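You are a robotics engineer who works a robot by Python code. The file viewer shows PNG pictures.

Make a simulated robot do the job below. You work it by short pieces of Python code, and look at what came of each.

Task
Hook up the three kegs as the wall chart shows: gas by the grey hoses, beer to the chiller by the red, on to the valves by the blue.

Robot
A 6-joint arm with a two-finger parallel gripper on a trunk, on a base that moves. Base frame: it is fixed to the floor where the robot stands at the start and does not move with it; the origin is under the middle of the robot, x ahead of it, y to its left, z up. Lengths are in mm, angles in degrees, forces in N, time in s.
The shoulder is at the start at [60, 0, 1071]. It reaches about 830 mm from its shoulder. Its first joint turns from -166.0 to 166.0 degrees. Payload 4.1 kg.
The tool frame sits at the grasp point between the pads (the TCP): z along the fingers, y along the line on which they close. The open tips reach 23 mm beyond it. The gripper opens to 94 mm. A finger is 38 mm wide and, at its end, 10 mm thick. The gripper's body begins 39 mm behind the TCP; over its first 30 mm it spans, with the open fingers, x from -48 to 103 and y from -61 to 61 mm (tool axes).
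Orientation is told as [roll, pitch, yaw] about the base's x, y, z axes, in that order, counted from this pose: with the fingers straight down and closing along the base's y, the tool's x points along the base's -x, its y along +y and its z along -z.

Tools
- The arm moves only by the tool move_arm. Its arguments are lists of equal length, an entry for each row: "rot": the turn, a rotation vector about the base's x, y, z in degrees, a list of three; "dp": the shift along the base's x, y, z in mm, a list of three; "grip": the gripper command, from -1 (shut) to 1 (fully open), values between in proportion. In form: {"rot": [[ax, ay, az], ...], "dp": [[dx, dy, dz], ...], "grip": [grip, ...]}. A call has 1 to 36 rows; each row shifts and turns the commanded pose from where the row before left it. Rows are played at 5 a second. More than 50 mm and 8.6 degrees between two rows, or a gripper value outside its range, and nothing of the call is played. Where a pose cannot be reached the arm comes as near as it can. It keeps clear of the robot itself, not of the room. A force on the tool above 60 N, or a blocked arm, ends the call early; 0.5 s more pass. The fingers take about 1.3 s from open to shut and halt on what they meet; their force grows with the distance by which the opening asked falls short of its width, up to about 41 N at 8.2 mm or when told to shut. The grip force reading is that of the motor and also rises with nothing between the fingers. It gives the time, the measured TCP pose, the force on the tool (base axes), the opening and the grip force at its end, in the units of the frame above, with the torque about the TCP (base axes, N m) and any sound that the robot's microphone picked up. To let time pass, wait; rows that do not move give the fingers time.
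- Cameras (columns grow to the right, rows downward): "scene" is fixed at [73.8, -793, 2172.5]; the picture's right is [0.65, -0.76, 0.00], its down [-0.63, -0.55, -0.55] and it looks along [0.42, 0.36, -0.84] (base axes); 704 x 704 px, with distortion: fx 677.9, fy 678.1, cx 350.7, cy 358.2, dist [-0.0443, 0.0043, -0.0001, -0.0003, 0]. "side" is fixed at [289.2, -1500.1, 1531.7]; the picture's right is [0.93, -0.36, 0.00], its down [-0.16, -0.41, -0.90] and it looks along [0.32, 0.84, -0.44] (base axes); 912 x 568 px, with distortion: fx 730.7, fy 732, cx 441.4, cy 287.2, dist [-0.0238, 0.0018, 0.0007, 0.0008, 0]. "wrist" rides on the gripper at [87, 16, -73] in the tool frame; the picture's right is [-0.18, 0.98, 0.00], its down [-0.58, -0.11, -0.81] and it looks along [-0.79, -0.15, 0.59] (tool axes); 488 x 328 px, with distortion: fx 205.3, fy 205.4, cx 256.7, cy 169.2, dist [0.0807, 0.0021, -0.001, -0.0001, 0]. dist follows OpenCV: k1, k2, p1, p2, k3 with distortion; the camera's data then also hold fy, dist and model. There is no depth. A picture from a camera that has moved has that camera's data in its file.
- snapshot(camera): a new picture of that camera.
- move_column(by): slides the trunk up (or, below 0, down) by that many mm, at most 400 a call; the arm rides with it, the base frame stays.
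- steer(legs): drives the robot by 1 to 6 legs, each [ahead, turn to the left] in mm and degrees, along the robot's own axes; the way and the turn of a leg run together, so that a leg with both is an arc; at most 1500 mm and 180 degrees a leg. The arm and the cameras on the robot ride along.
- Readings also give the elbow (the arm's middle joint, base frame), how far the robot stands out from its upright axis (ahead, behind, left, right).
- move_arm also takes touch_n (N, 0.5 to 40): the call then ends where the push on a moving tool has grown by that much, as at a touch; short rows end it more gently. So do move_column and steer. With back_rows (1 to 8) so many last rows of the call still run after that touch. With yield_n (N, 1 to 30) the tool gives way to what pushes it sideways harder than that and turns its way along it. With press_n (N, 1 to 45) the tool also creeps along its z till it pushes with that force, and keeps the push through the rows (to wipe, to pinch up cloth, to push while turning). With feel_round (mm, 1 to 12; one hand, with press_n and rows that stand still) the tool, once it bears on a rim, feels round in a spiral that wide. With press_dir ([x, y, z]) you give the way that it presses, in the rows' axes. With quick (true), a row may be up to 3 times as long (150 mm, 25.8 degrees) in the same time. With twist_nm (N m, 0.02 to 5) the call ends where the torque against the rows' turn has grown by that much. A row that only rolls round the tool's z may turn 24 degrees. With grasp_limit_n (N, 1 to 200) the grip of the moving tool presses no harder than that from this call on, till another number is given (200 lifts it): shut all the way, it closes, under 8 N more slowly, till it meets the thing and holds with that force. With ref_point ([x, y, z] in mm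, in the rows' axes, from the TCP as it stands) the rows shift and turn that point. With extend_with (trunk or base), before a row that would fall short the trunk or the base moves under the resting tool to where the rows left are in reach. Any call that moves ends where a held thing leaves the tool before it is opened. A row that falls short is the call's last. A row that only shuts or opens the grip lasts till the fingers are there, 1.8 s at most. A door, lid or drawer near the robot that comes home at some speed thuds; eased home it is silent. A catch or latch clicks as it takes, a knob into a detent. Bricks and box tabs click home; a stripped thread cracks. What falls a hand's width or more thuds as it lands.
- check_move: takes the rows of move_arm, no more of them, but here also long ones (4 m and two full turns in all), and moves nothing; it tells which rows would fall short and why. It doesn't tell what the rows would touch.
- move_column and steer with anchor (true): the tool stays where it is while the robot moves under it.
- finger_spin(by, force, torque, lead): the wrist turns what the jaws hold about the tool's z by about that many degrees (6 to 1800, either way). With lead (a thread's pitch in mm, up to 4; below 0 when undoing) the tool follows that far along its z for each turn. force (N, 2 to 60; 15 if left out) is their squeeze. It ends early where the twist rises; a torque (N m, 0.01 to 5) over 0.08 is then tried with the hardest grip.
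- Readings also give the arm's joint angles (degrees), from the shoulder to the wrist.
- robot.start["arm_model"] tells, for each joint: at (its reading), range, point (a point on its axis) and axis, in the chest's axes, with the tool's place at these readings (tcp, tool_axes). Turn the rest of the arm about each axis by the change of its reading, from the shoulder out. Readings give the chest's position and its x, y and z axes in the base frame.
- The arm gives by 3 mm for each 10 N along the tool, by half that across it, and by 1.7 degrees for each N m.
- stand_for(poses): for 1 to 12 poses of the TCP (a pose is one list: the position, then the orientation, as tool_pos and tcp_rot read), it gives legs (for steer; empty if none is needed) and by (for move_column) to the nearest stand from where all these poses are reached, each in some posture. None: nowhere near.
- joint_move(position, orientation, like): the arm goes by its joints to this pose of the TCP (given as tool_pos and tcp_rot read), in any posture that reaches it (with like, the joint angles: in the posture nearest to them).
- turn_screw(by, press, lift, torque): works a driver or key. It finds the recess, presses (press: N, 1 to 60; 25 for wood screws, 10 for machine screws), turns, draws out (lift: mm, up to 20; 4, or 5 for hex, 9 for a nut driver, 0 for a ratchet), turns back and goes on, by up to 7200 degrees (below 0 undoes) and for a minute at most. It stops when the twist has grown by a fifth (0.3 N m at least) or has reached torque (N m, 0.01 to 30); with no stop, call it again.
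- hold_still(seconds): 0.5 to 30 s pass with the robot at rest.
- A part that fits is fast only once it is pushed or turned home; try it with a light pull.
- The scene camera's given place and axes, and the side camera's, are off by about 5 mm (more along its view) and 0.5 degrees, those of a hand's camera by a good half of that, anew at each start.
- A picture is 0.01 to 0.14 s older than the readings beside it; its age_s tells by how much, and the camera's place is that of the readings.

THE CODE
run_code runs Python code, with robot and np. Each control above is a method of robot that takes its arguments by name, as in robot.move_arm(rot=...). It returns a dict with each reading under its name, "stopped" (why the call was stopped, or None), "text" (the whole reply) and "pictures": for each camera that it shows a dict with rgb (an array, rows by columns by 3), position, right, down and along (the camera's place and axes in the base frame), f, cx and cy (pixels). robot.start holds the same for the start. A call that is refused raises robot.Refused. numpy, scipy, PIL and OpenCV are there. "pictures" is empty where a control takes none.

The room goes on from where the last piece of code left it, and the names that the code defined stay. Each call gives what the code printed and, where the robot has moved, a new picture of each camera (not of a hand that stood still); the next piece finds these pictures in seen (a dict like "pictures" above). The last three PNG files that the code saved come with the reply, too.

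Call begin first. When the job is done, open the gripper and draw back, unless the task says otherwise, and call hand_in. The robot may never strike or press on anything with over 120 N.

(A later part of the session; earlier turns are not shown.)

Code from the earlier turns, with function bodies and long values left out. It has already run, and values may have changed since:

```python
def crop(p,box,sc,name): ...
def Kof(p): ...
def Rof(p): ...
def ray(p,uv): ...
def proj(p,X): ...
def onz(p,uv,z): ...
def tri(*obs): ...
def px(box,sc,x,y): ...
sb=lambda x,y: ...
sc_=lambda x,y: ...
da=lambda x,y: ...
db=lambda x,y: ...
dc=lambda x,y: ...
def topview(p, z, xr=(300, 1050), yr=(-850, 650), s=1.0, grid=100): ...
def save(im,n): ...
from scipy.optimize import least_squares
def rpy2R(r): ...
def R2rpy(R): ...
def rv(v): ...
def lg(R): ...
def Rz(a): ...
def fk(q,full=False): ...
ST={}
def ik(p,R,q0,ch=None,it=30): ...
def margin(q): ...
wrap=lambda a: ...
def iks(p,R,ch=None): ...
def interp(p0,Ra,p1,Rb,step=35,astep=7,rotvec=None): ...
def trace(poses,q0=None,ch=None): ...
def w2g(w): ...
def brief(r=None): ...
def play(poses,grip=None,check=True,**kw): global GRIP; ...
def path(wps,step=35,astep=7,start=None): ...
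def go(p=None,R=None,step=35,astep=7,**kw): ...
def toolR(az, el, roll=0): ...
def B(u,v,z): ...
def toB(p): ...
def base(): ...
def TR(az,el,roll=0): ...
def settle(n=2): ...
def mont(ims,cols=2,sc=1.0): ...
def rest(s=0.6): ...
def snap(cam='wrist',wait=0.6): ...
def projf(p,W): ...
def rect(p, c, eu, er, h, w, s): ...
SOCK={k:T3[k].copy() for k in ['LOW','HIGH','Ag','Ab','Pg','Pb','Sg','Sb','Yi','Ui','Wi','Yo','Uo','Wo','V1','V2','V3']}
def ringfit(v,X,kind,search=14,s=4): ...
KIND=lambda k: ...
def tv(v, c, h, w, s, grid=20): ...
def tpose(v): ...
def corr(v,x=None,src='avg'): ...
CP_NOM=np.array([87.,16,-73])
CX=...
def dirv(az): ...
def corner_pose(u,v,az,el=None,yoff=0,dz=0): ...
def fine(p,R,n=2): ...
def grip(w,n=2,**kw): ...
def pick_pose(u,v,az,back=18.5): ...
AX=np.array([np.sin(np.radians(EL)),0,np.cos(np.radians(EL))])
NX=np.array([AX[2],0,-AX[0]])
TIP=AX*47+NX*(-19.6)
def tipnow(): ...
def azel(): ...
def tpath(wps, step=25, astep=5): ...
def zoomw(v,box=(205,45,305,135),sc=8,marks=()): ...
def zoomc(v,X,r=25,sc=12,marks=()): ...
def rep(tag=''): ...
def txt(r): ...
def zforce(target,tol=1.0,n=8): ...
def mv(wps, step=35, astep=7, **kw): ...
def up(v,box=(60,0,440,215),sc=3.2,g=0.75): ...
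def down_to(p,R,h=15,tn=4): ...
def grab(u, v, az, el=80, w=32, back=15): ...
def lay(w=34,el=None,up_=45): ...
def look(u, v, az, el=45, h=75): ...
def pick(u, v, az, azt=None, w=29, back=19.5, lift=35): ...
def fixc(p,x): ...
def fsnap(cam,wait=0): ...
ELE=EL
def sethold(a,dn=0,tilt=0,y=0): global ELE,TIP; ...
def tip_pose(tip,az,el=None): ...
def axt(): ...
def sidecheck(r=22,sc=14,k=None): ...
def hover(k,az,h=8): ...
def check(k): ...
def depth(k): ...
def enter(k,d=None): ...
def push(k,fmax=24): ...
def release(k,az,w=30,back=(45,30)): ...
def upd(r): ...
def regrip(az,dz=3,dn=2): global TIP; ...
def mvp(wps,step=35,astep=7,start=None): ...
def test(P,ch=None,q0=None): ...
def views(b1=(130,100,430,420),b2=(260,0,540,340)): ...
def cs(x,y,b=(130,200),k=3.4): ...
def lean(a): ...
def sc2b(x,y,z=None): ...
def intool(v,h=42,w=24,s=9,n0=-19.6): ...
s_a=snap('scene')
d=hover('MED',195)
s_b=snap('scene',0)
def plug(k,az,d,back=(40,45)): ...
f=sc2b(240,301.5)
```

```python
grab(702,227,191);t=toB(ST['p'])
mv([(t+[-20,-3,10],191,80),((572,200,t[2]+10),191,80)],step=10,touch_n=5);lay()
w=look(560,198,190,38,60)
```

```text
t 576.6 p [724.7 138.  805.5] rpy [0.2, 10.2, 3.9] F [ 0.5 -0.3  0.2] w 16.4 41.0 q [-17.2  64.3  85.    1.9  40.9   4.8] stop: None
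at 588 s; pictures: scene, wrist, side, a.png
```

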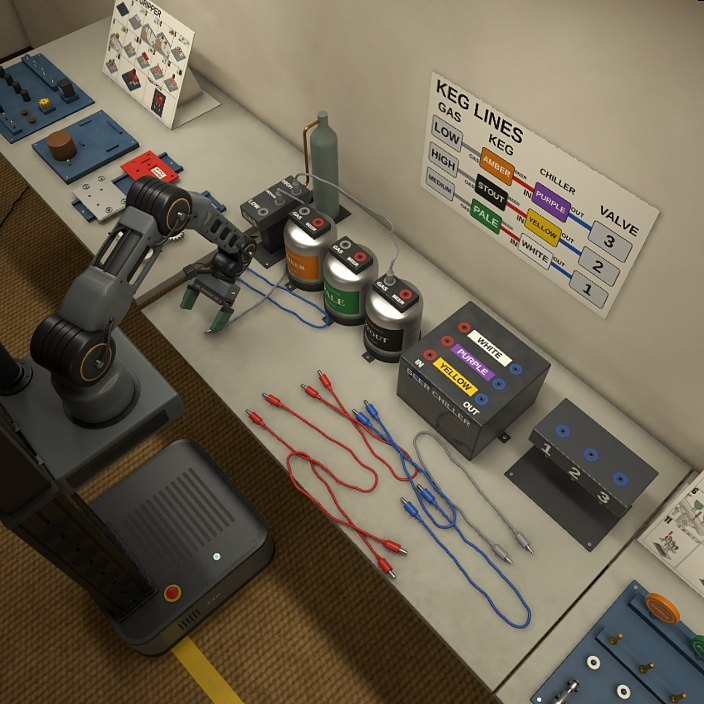

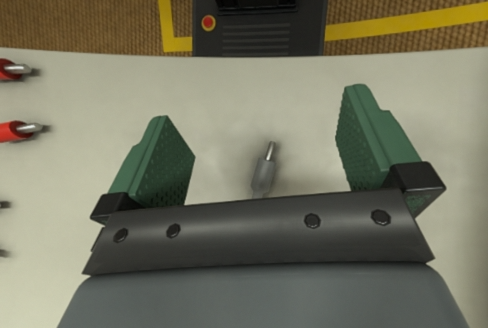

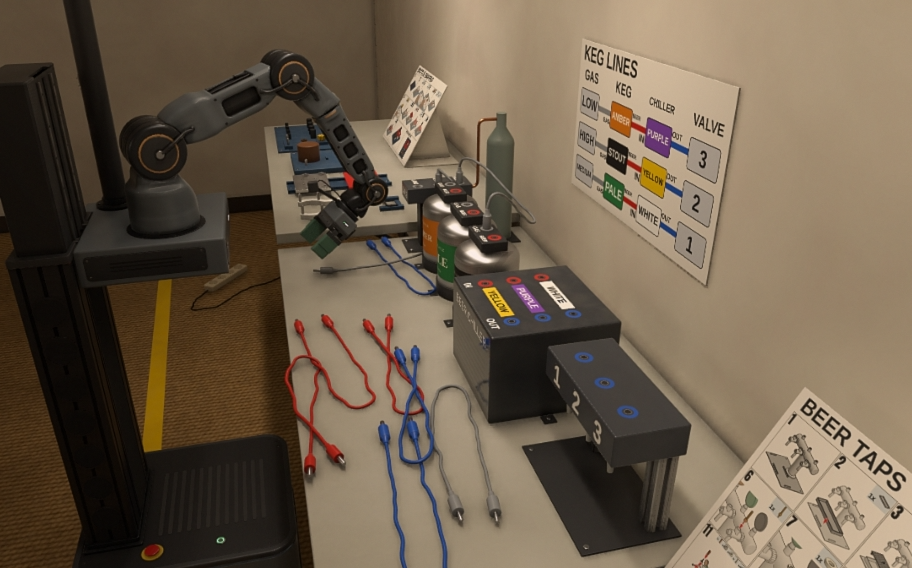

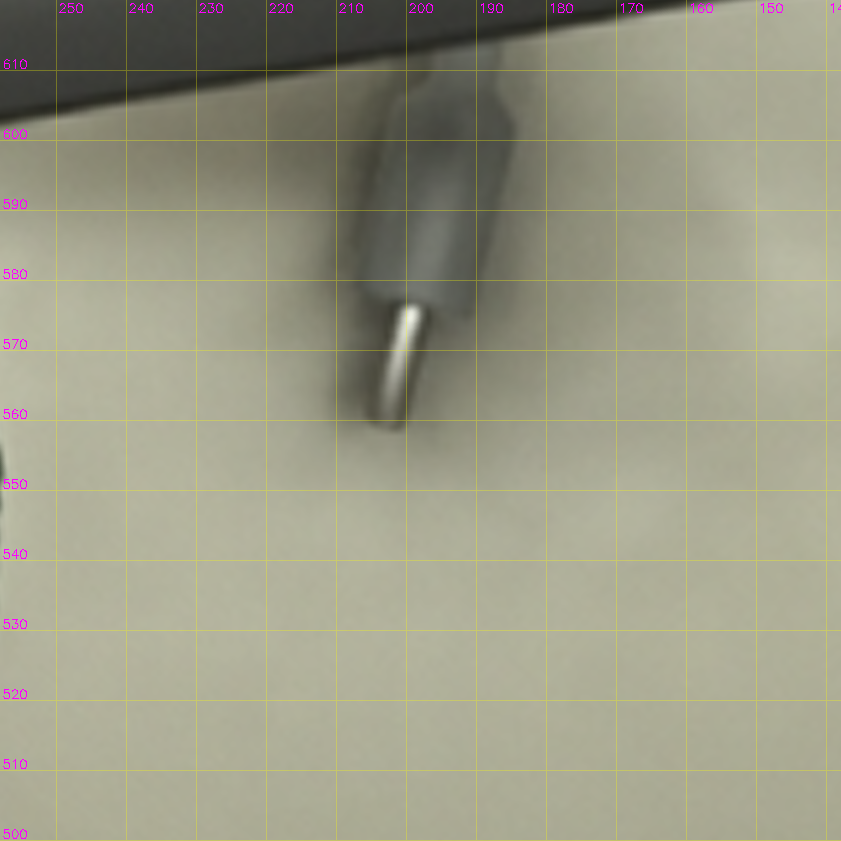

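```python
c=pick(576.5,199,169,back=19)
```

```text
STOP stopped in row 9: the force on the tool changed by as much as was asked; the commanded pose now lies on the row's line, as far along as the tool got
touch at dz -0.7
z 807.1 F [-0.1 -0.3  0.3]
t 596.3 p [626.1 117.8 807.2] rpy [-0.9, 62.1, -18.7] F [-0.2 -0.5  1.1] w 16.3 40.7 q [-9.1 80.4 69.9 17.7 90.3 10.2] stop: None
t 598.1 p [626.1 118.  842.5] rpy [-0.9, 62.1, -18.7] F [-0.4 -0.1  0.6] w 16.3 41.1 q [-9.1 74.4 75.2 17.7 90.9 10.4] stop: None
at 598 s; pictures: scene, wrist, side, a.png
```

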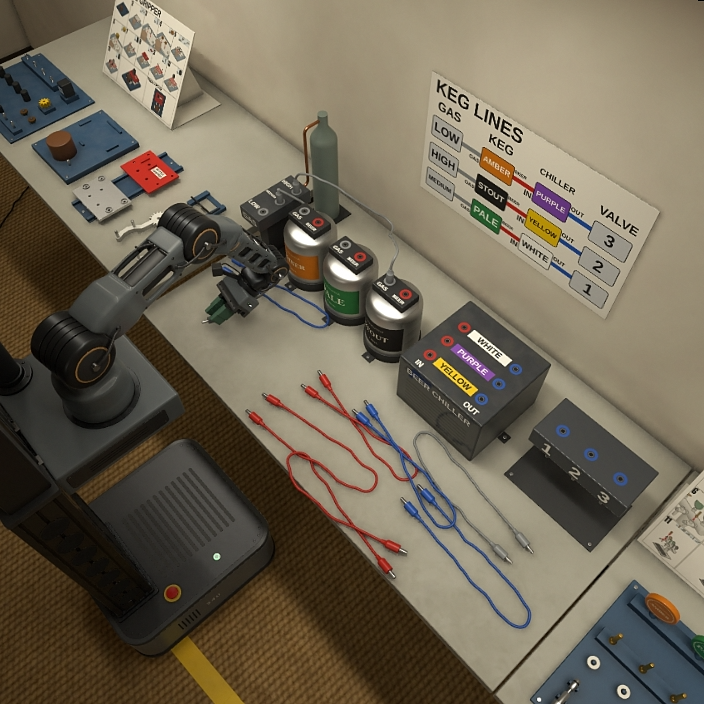

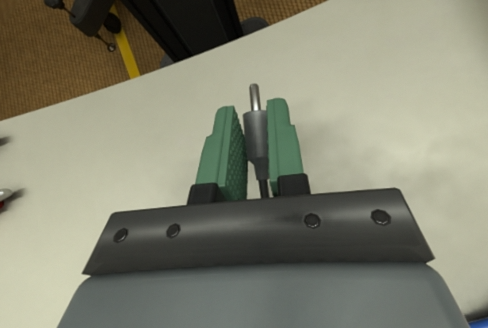

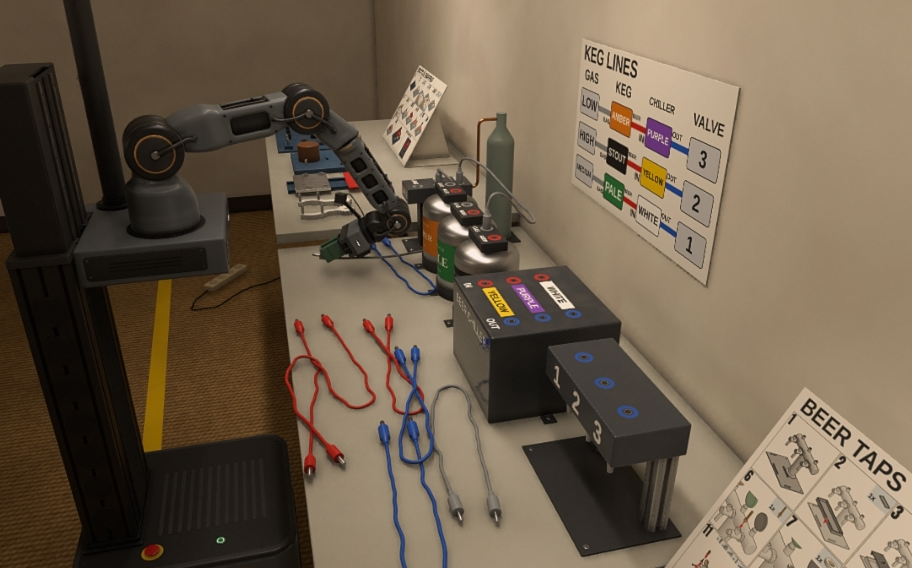

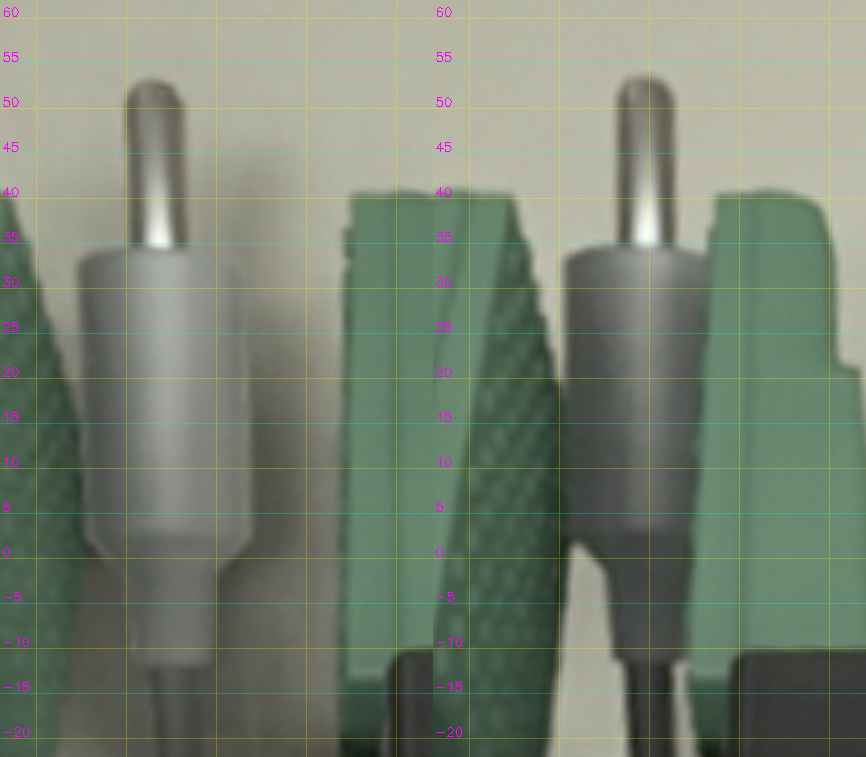

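```python
CAMT=CP_NOM+CX[:3];CA,CN=CAMT@AX,CAMT@NX+19.6
print(CA,CN)
def app(a,n): return CA+(a-CA)*CN/(CN-n)
def feats(s,d0,t,dim):
    Lt,Lb,Le,rb,rp=dim;c,si=np.cos(np.radians(t)),np.sin(np.radians(t))
    P=lambda l,r:(s+l*c-r*si,d0+l*si+r*c)
    a,n=P(Lt-rp,0);ang=np.arctan2(a-CA,CN-n)
    tip=app(a+rp*np.cos(ang),n+rp*np.sin(ang))
    return np.array([tip,app(*P(Lb,rb)),app(*P(0,rb)),app(*P(-Le,0))])
M={1:([47.2,31.5,1.3,-14.0],0.0),3:([51.4,36.2,6.0,-9.5],-0.6),2:([51.0,33.3,2.7,-12.5],-0.8),4:([53.5,34.7,3.0,-11.4],0)}
def f(x):
    dim=(x[0],x[1],x[2],8.5,3);r=[]
    for j,(k,(m,d0)) in enumerate(M.items()):
        s,d,t=x[3+3*j:6+3*j];r+=list((feats(s,d,t,dim)-m)/0.25)+[(d-d0)/0.6]
        if k in(1,3): r.append(t/0.7)
    return r
so=least_squares(f,[47,28,14]+[0,0,0]*4);print(so.x[:3],np.abs(so.fun).max());DIM={'g':tuple(so.x[:3])+(8.5,3)}
for j,k in enumerate(M):
    s,d,t=so.x[3+3*j:6+3*j];print(k,so.x[3+3*j:6+3*j],'tip',s+so.x[0]*np.cos(np.radians(t)),d+so.x[0]*np.sin(np.radians(t)))
def hold(m,kind,d0=0):
    dim=DIM[kind];so=least_squares(lambda x:np.r_[(feats(*x,dim)-m)/0.25,(x[1]-d0)/0.6],[0,d0,0]);s,d,t=so.x
    a,n=s+dim[0]*np.cos(np.radians(t)),d+dim[0]*np.sin(np.radians(t));print('s,d0,tilt',so.x,'tip a,dn %.1f %.1f'%(a,n),'res',so.fun);sethold(a,n,t)
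hold([53.5,34.7,3.0,-11.4],'g',0)
```

```text
-24.526127964909357 128.36642323963136
[47.1 28.1 13.8] 0.8902169224940515
1 [-0.3 -0.1  0. ] tip 46.81999085038202 -0.04448722849331031
3 [ 4.3 -0.6 -0. ] tip 51.385798364723954 -0.6572192859618415
2 [ 1.6 -0.7  5. ] tip 48.529093835656596 3.4668896827312863
4 [ 2.4 -0.   8.4] tip 49.04955704105238 6.857689561242683
s,d0,tilt [ 2.4 -0.   8.4] tip a,dn 49.0 6.9 res [-0.   0.1 -0.1 -0.  -0.1]
at 598 s; pictures: none, as the robot has not moved
```

```python
P=tpath([((610,180,900),172,55),((720,90,1000),178,100),((830,55,1030),178,90+ELE),((890,53,1015),178,90+ELE)],step=20);test(P)
play(P,touch_n=5);d=hover('Pg',178);views((150,140,430,420),(280,120,540,340))
```

```text
err 0.0 marg [155.   48.1  39.5 147.5  27.6 161. ] jump 5.0 end [ 3.1 37.1 89.5  1.5 17.  -2.1]
tip [903.8  53.3 987.1] ring [903.7  52.6 980. ] fit 0.85 0.05 [13.5  7.8] ring-tip [-0.1 -0.7 -7.1] F [-0.8  0.9  0.4]
at 619 s; pictures: scene, wrist, side, a.png, b.png, c.png
```

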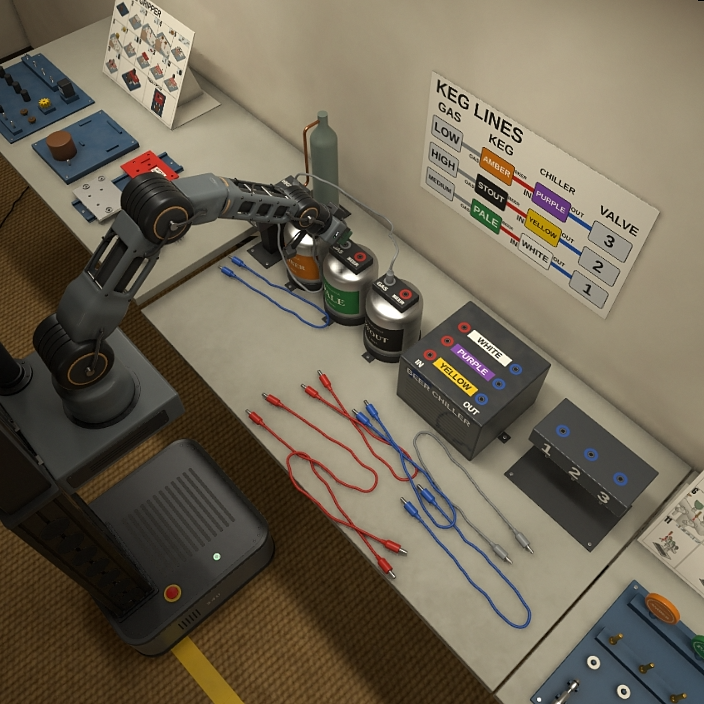

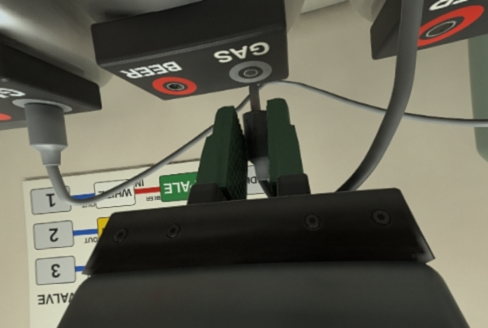

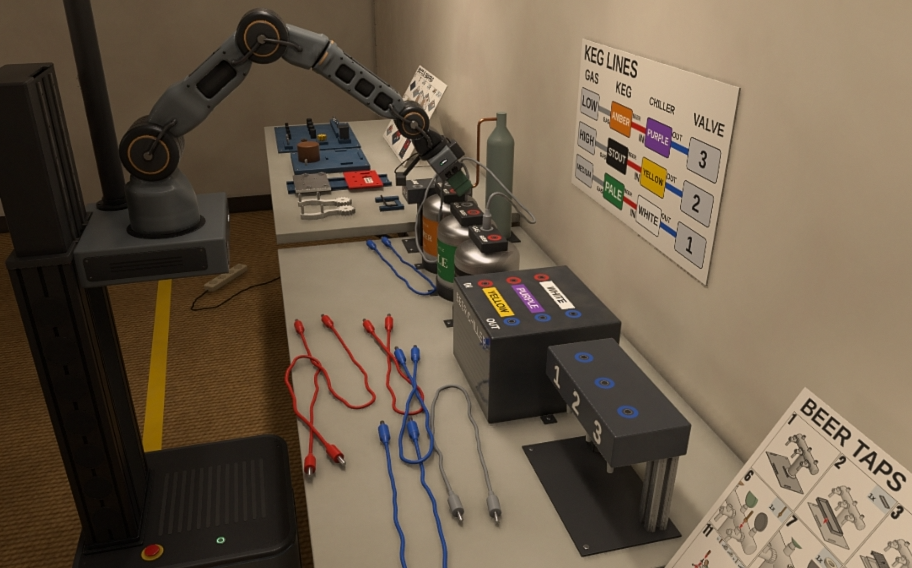

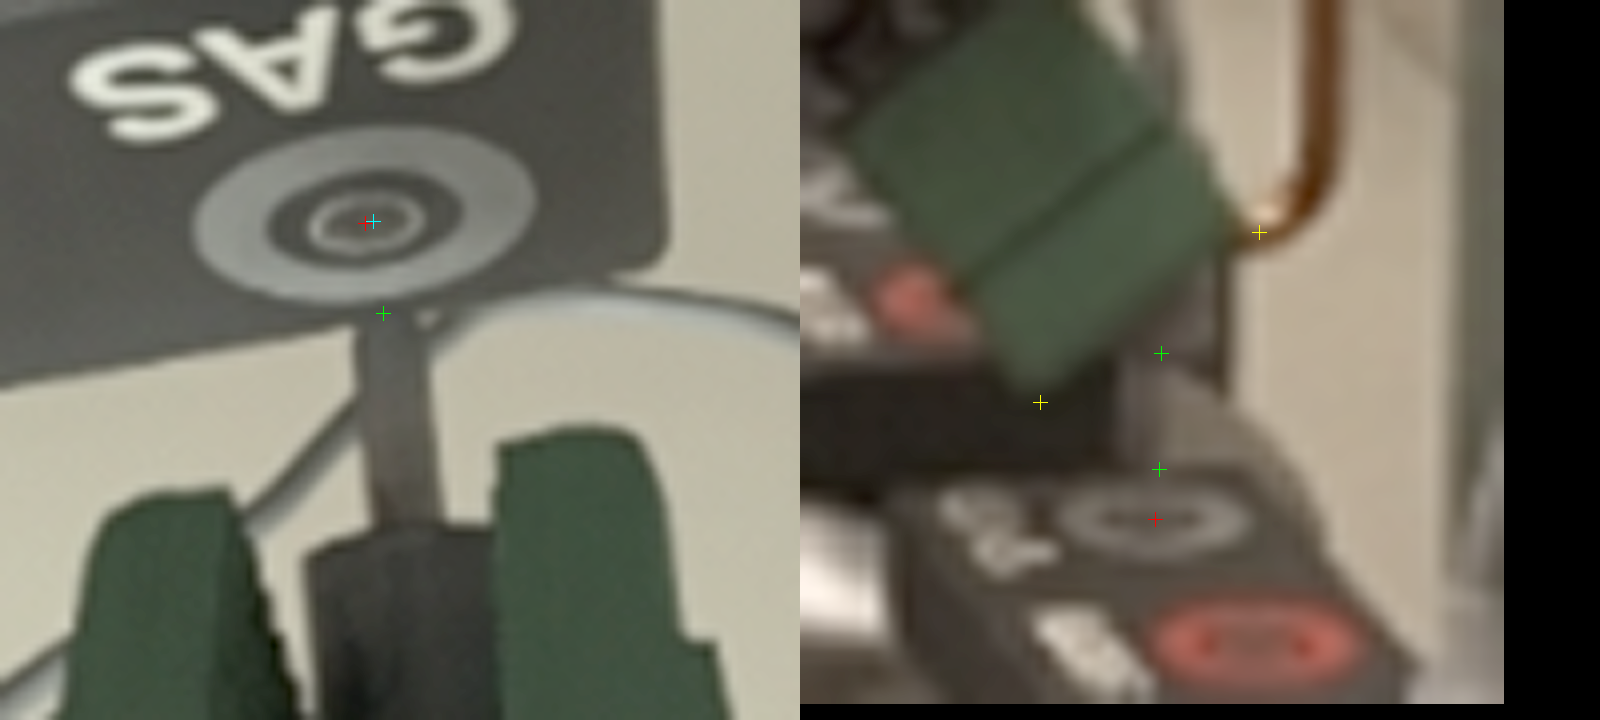

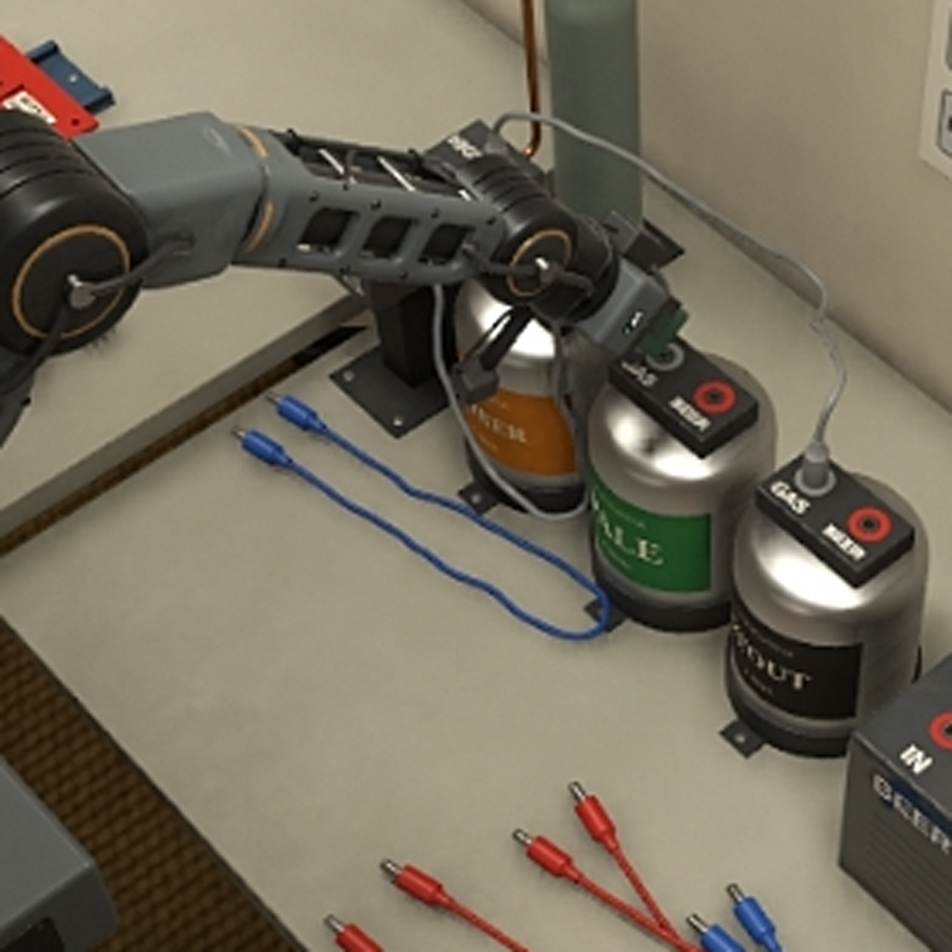

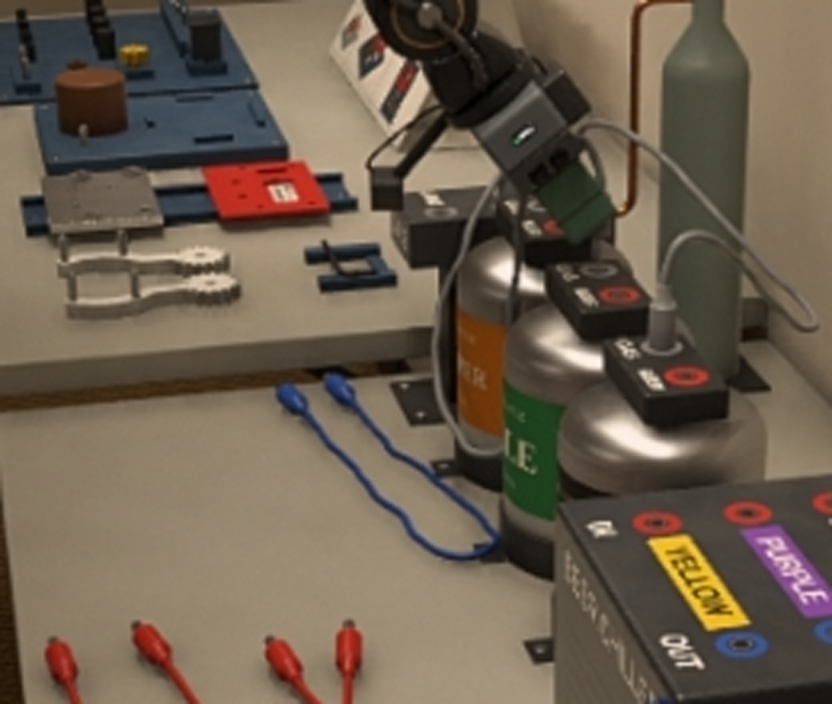

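```python
plug('Pg',178,d+B(1.8,0,0))
```

```text
entered 4.0 tip [906.2  53.1 976. ] F [-0.3  0.1  0.6] T [-0.02, -0.02, 0.04] w 16.3  {}
  d 6.0 F [-0.6  0.2  2.7]   d 7.0 F [-0.7  0.   4.3]   d 8.2 F [-0.1 -0.8  2.1]   d 12.9 F [ 0.2 -0.7  3.6]   d 11.5 F [ 0.3 -0.2  6.5]   d 12.5 F [-0.9 -0.3  8.2]   d 13.0 F [-2.2  0.2 10.9]   d 12.8 F [-0.6  0.  11.8]   d 13.0 F [-2.5  1.5 13.6] [heard snap ]   d 17.1 F [-0.9  0.9 11.3] snap
pushed 17.1 heard True tip [905.4  52.4 962.9] F [-2.3  1.6 16.1] T [0.05, -0.09, 0.02] w 16.3  {}
pull 16.8 tip [906.1  51.5 963.2] F [-2.4  0.1 -6.3] T [0.0, 0.08, 0.01] w 16.3  {}
clear tip [ 866.9   52.7 1006.9] F [-0.2  0.8 -0.1] T [-0.04, -0.01, 0.01] w 30.5  {}
at 638 s; pictures: scene, wrist, side, b.png
```

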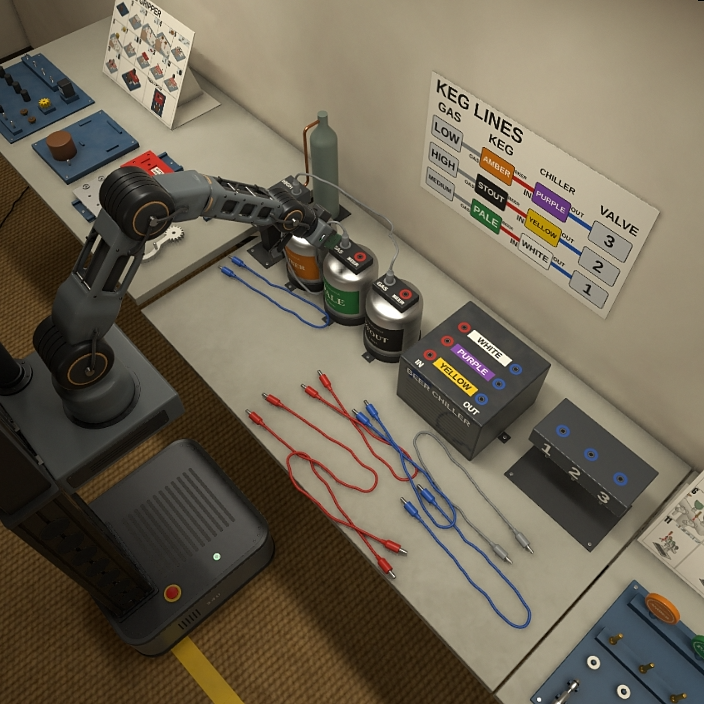

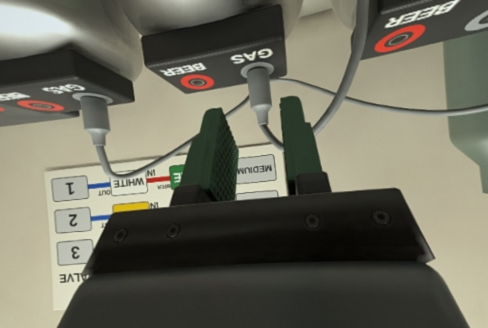

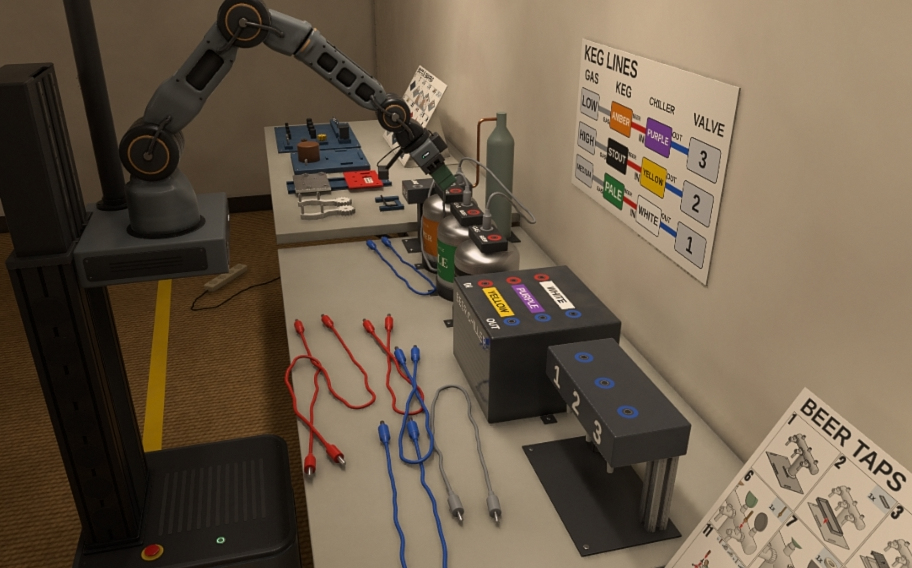

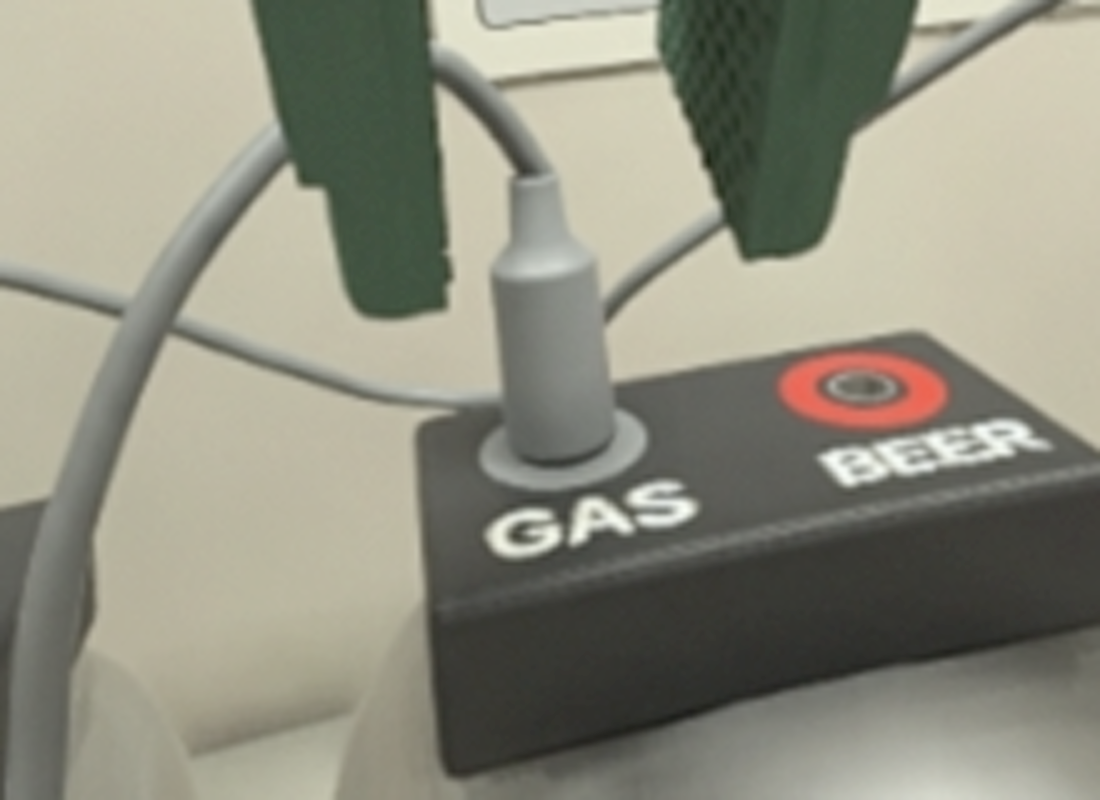

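```python
def press_home(k,az,raise_=4,el=None):
    # take the standing plug a little higher and press it down
    global TIP
    sethold(47+raise_,2,0)
    t=toB(SOCK[k])+[0,0,-19]+0;n=toB(dirv(az));t=t+n*(-1.0)
    play(tpath([(t+n*35+[0,0,30],az,118)]),grip=w2g(28),touch_n=5);fine(*tip_pose(B(*(t+n*35+[0,0,30])),az),1)
    play(tpath([(t+[0,0,1],az,118)],step=6),touch_n=4);rest(0.5);grip(0,5);a=snap();rep('held');z0_=corr(a)['ap'][2]
    for i in range(14):
        go(ST['p']-[0,0,2 if ST['F'][2]<8 else 1.3]);print('  d %.1f F %.1f'%(depth(k),ST['F'][2]),end='')
        if ST['F'][2]>18:break
    print();zforce(0);b=snap();print('moved',(corr(b)['ap'][2]-z0_).round(1))
    save(mont([zoomw(a),zoomw(b)]),'a.png')
    release(k,az,back=(40,45))
press_home('Pg',178)
```

```text
held tip [905.1  52.1 962.1] F [ 0.2  0.6 -0.1] T [0.02, -0.06, -0.01] w 16.7  {}
  d 17.9 F 4.8  d 17.9 F 6.4  d 18.0 F 8.9  d 19.1 F 9.9  d 19.2 F 13.0  d 19.2 F 12.8  d 19.2 F 15.5  d 19.3 F 18.3
moved -1.0
pull 17.9 tip [906.5  52.2 962.1] F [-1.6  0.1 -6. ] T [0.03, 0.15, 0.0] w 16.7  {}
clear tip [ 865.8   54.1 1004.1] F [0.  0.4 0.5] T [0.02, 0.03, 0.01] w 30.7  {}
at 660 s; pictures: scene, wrist, side, a.png, b.png
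```

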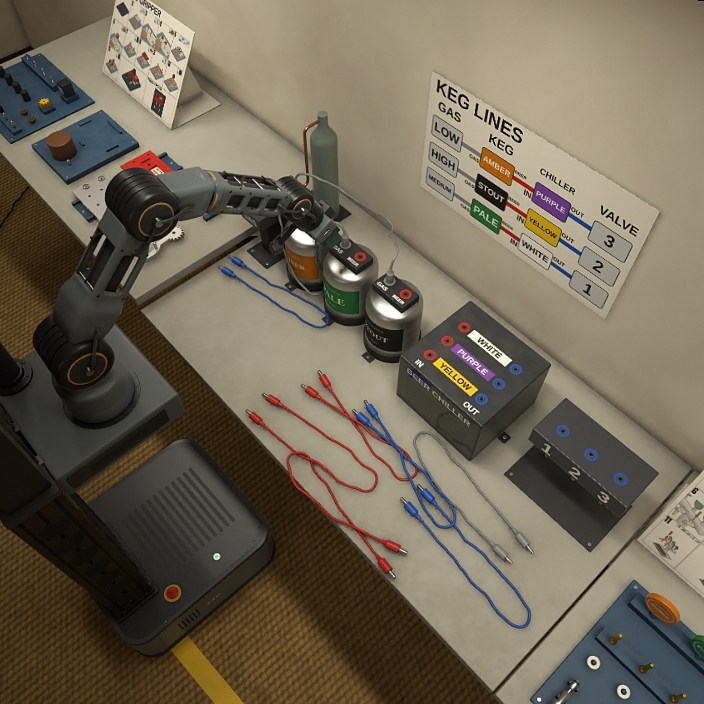

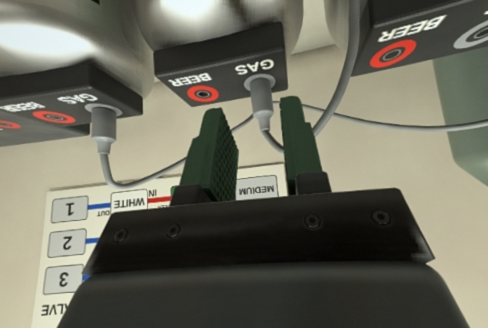

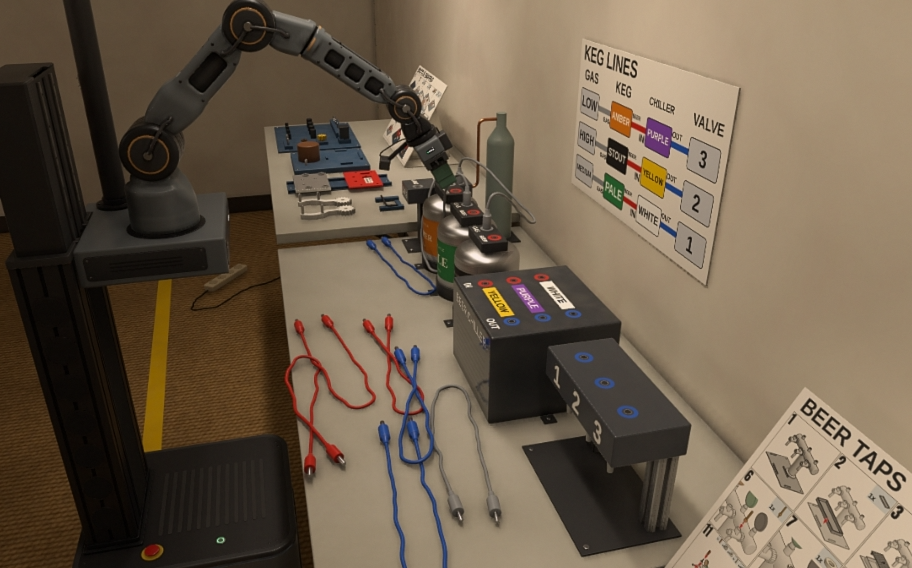

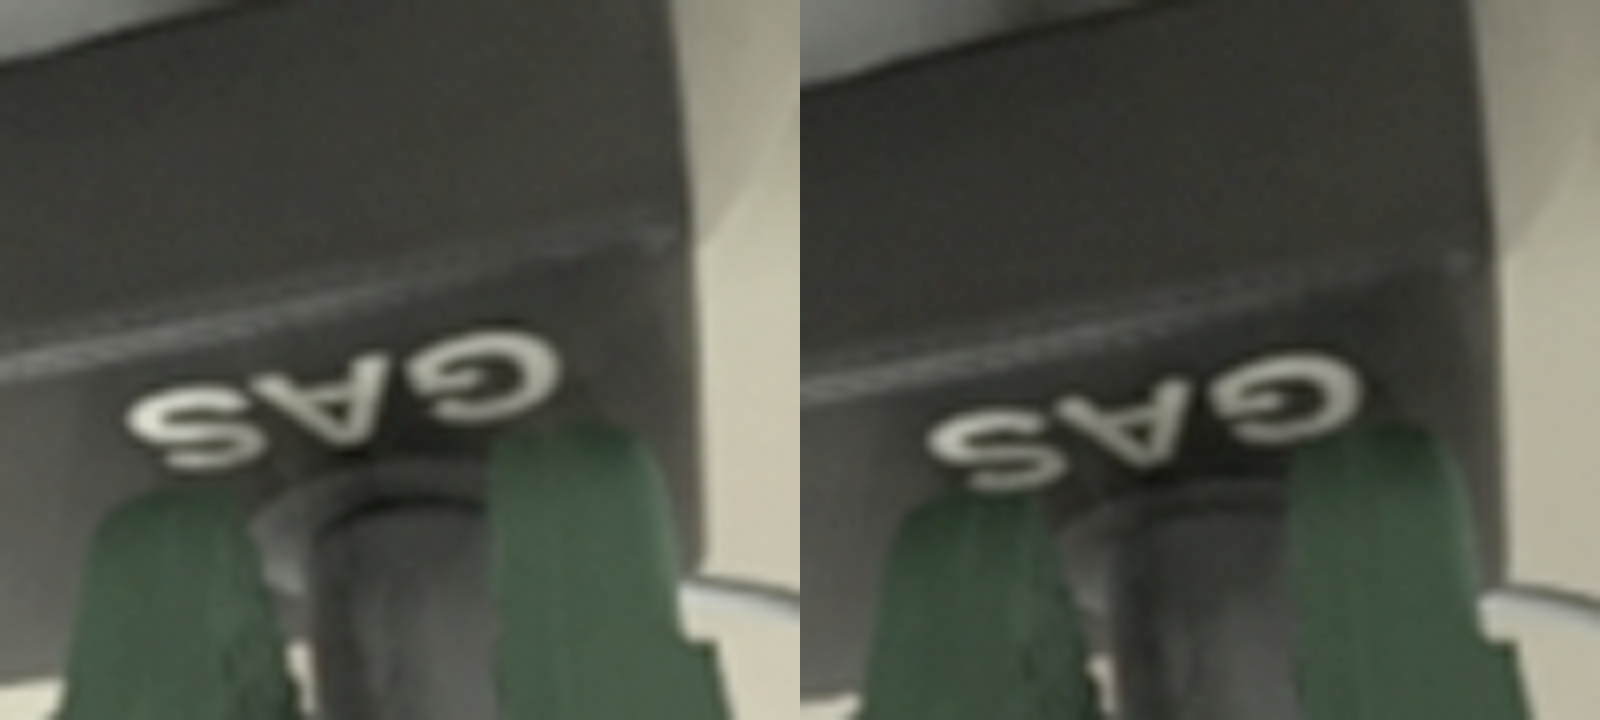

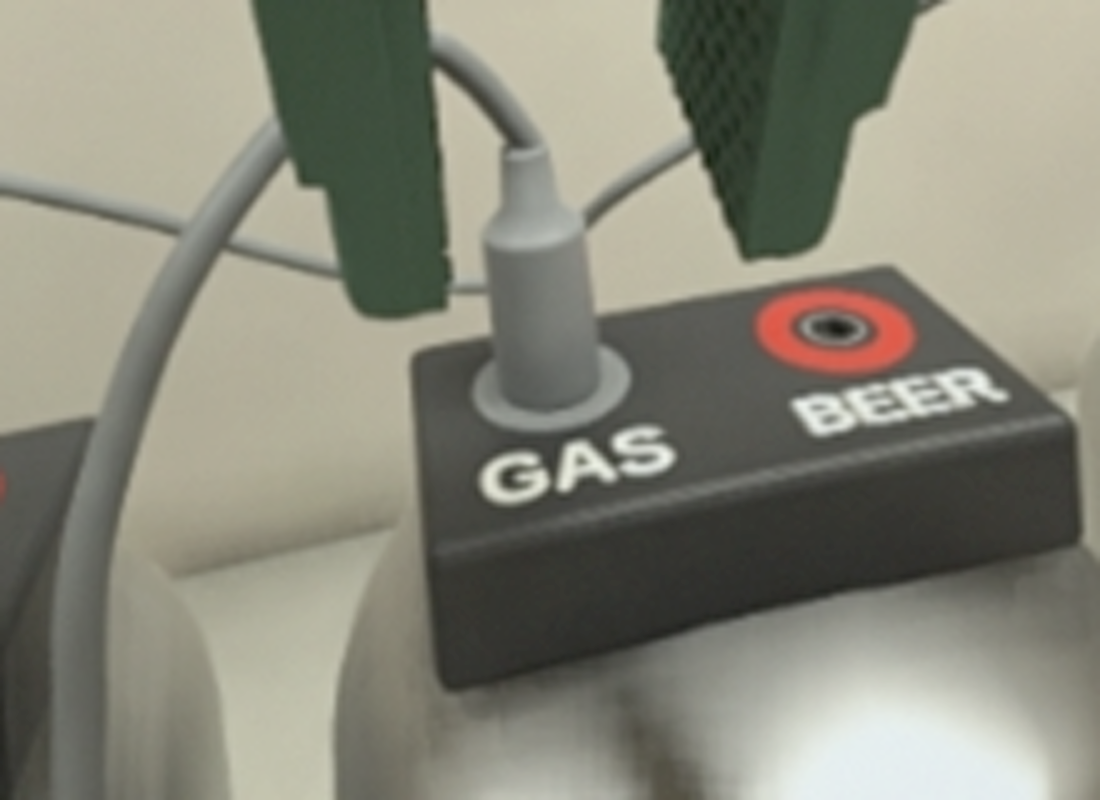

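```python
sethold(51,2,0)
play(tpath([((820,100,1050),180,118),((820,298,1050),183,118),((900,298,1005),183,118)],step=20),touch_n=5)
v=snap();save(up(v,(150,0,370,160),5),'b.png')
```

```text
at 675 s; pictures: scene, wrist, side, b.png
```

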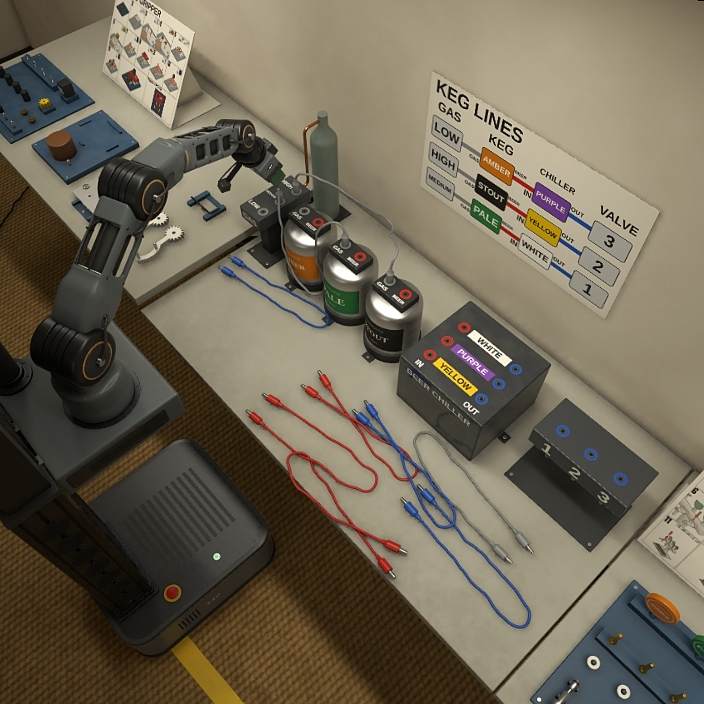

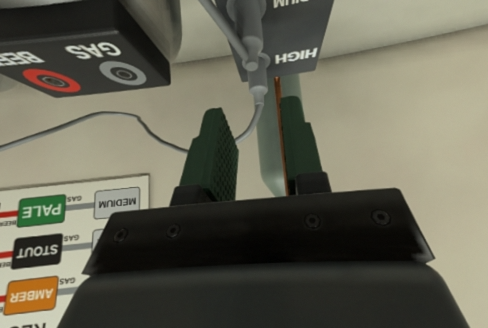

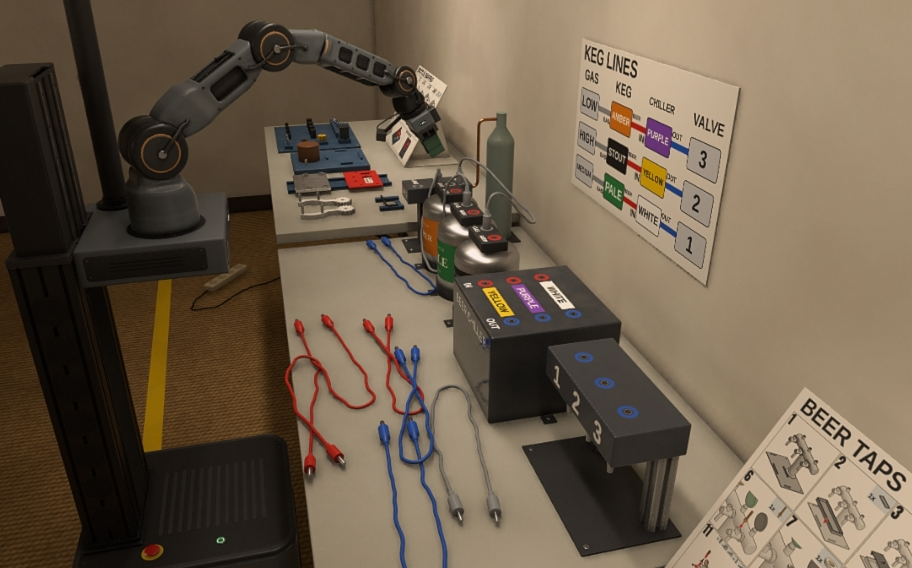

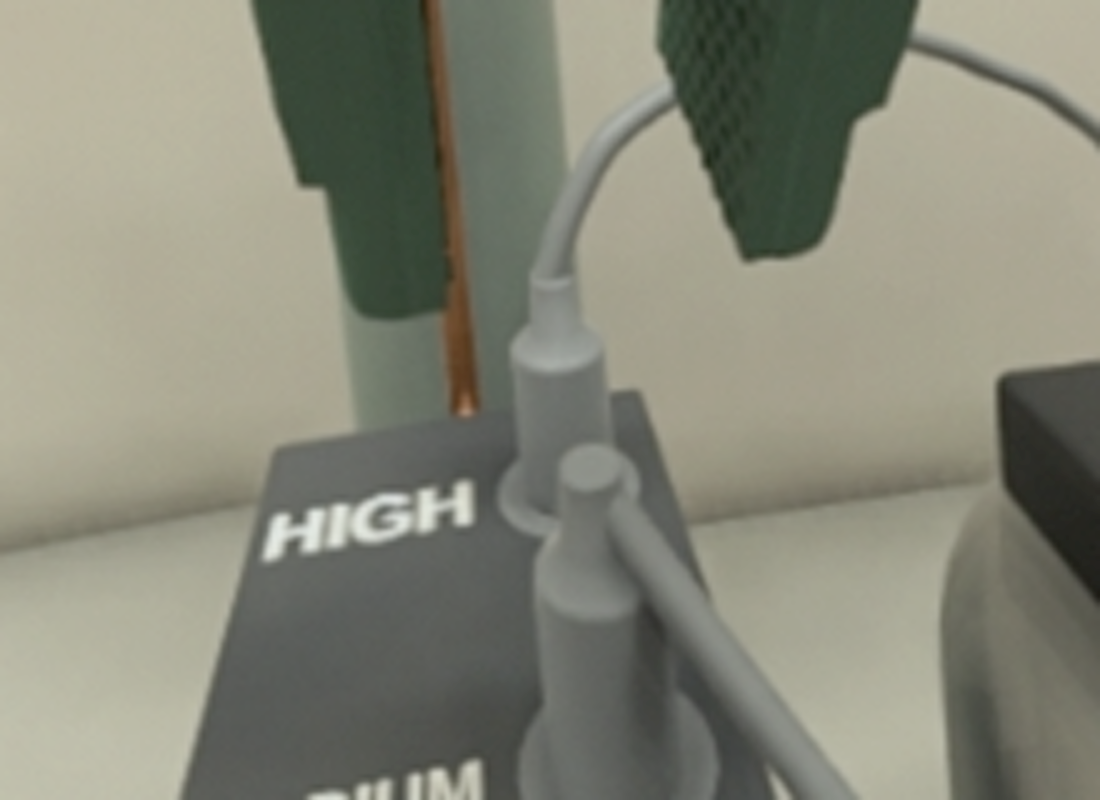

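```python
def press_home(k,az,raise_=4,appr=(35,30),back=(40,45)):
    sethold(47+raise_,2,0)
    n=toB(dirv(az));t=toB(SOCK[k])+[0,0,-19]-n*1.0;pre=t+n*appr[0]+[0,0,appr[1]]
    play(tpath([(pre,az,118)]),grip=w2g(28),touch_n=5);fine(*tip_pose(B(*pre),az),1)
    play(tpath([(t+[0,0,1],az,118)],step=6),touch_n=4);rest(0.5);grip(0,5);a=snap();rep('held');z0_=corr(a)['ap'][2]
    for i in range(14):
        go(ST['p']-[0,0,2 if ST['F'][2]<8 else 1.3]);print('  d %.1f F %.1f'%(depth(k),ST['F'][2]),end='')
        if ST['F'][2]>18:break
    print();zforce(0);b=snap();print('moved',(corr(b)['ap'][2]-z0_).round(1))
    save(mont([zoomw(a),zoomw(b)]),'a.png')
    grip(28,3);go(ST['p']+dirv(az)*back[0]+[0,0,back[1]],step=8,touch_n=5);v=snap();save(up(v,(150,0,370,160),5),'b.png')
press_home('HIGH',188,raise_=5,appr=(25,55),back=(25,55))
```

```text
held tip [954.5 297.8 931.3] F [ 0.4 -0.2  0.4] T [0.01, 0.02, -0.03] w 15.8  {}
  d 18.7 F 2.1  d 18.6 F 5.2  d 18.6 F 8.1  d 17.0 F 9.9  d 17.0 F 11.1  d 17.1 F 14.1  d 17.1 F 15.5  d 17.1 F 17.0  d 17.1 F 18.5
moved -0.2
at 696 s; pictures: scene, wrist, side, a.png, b.png
```

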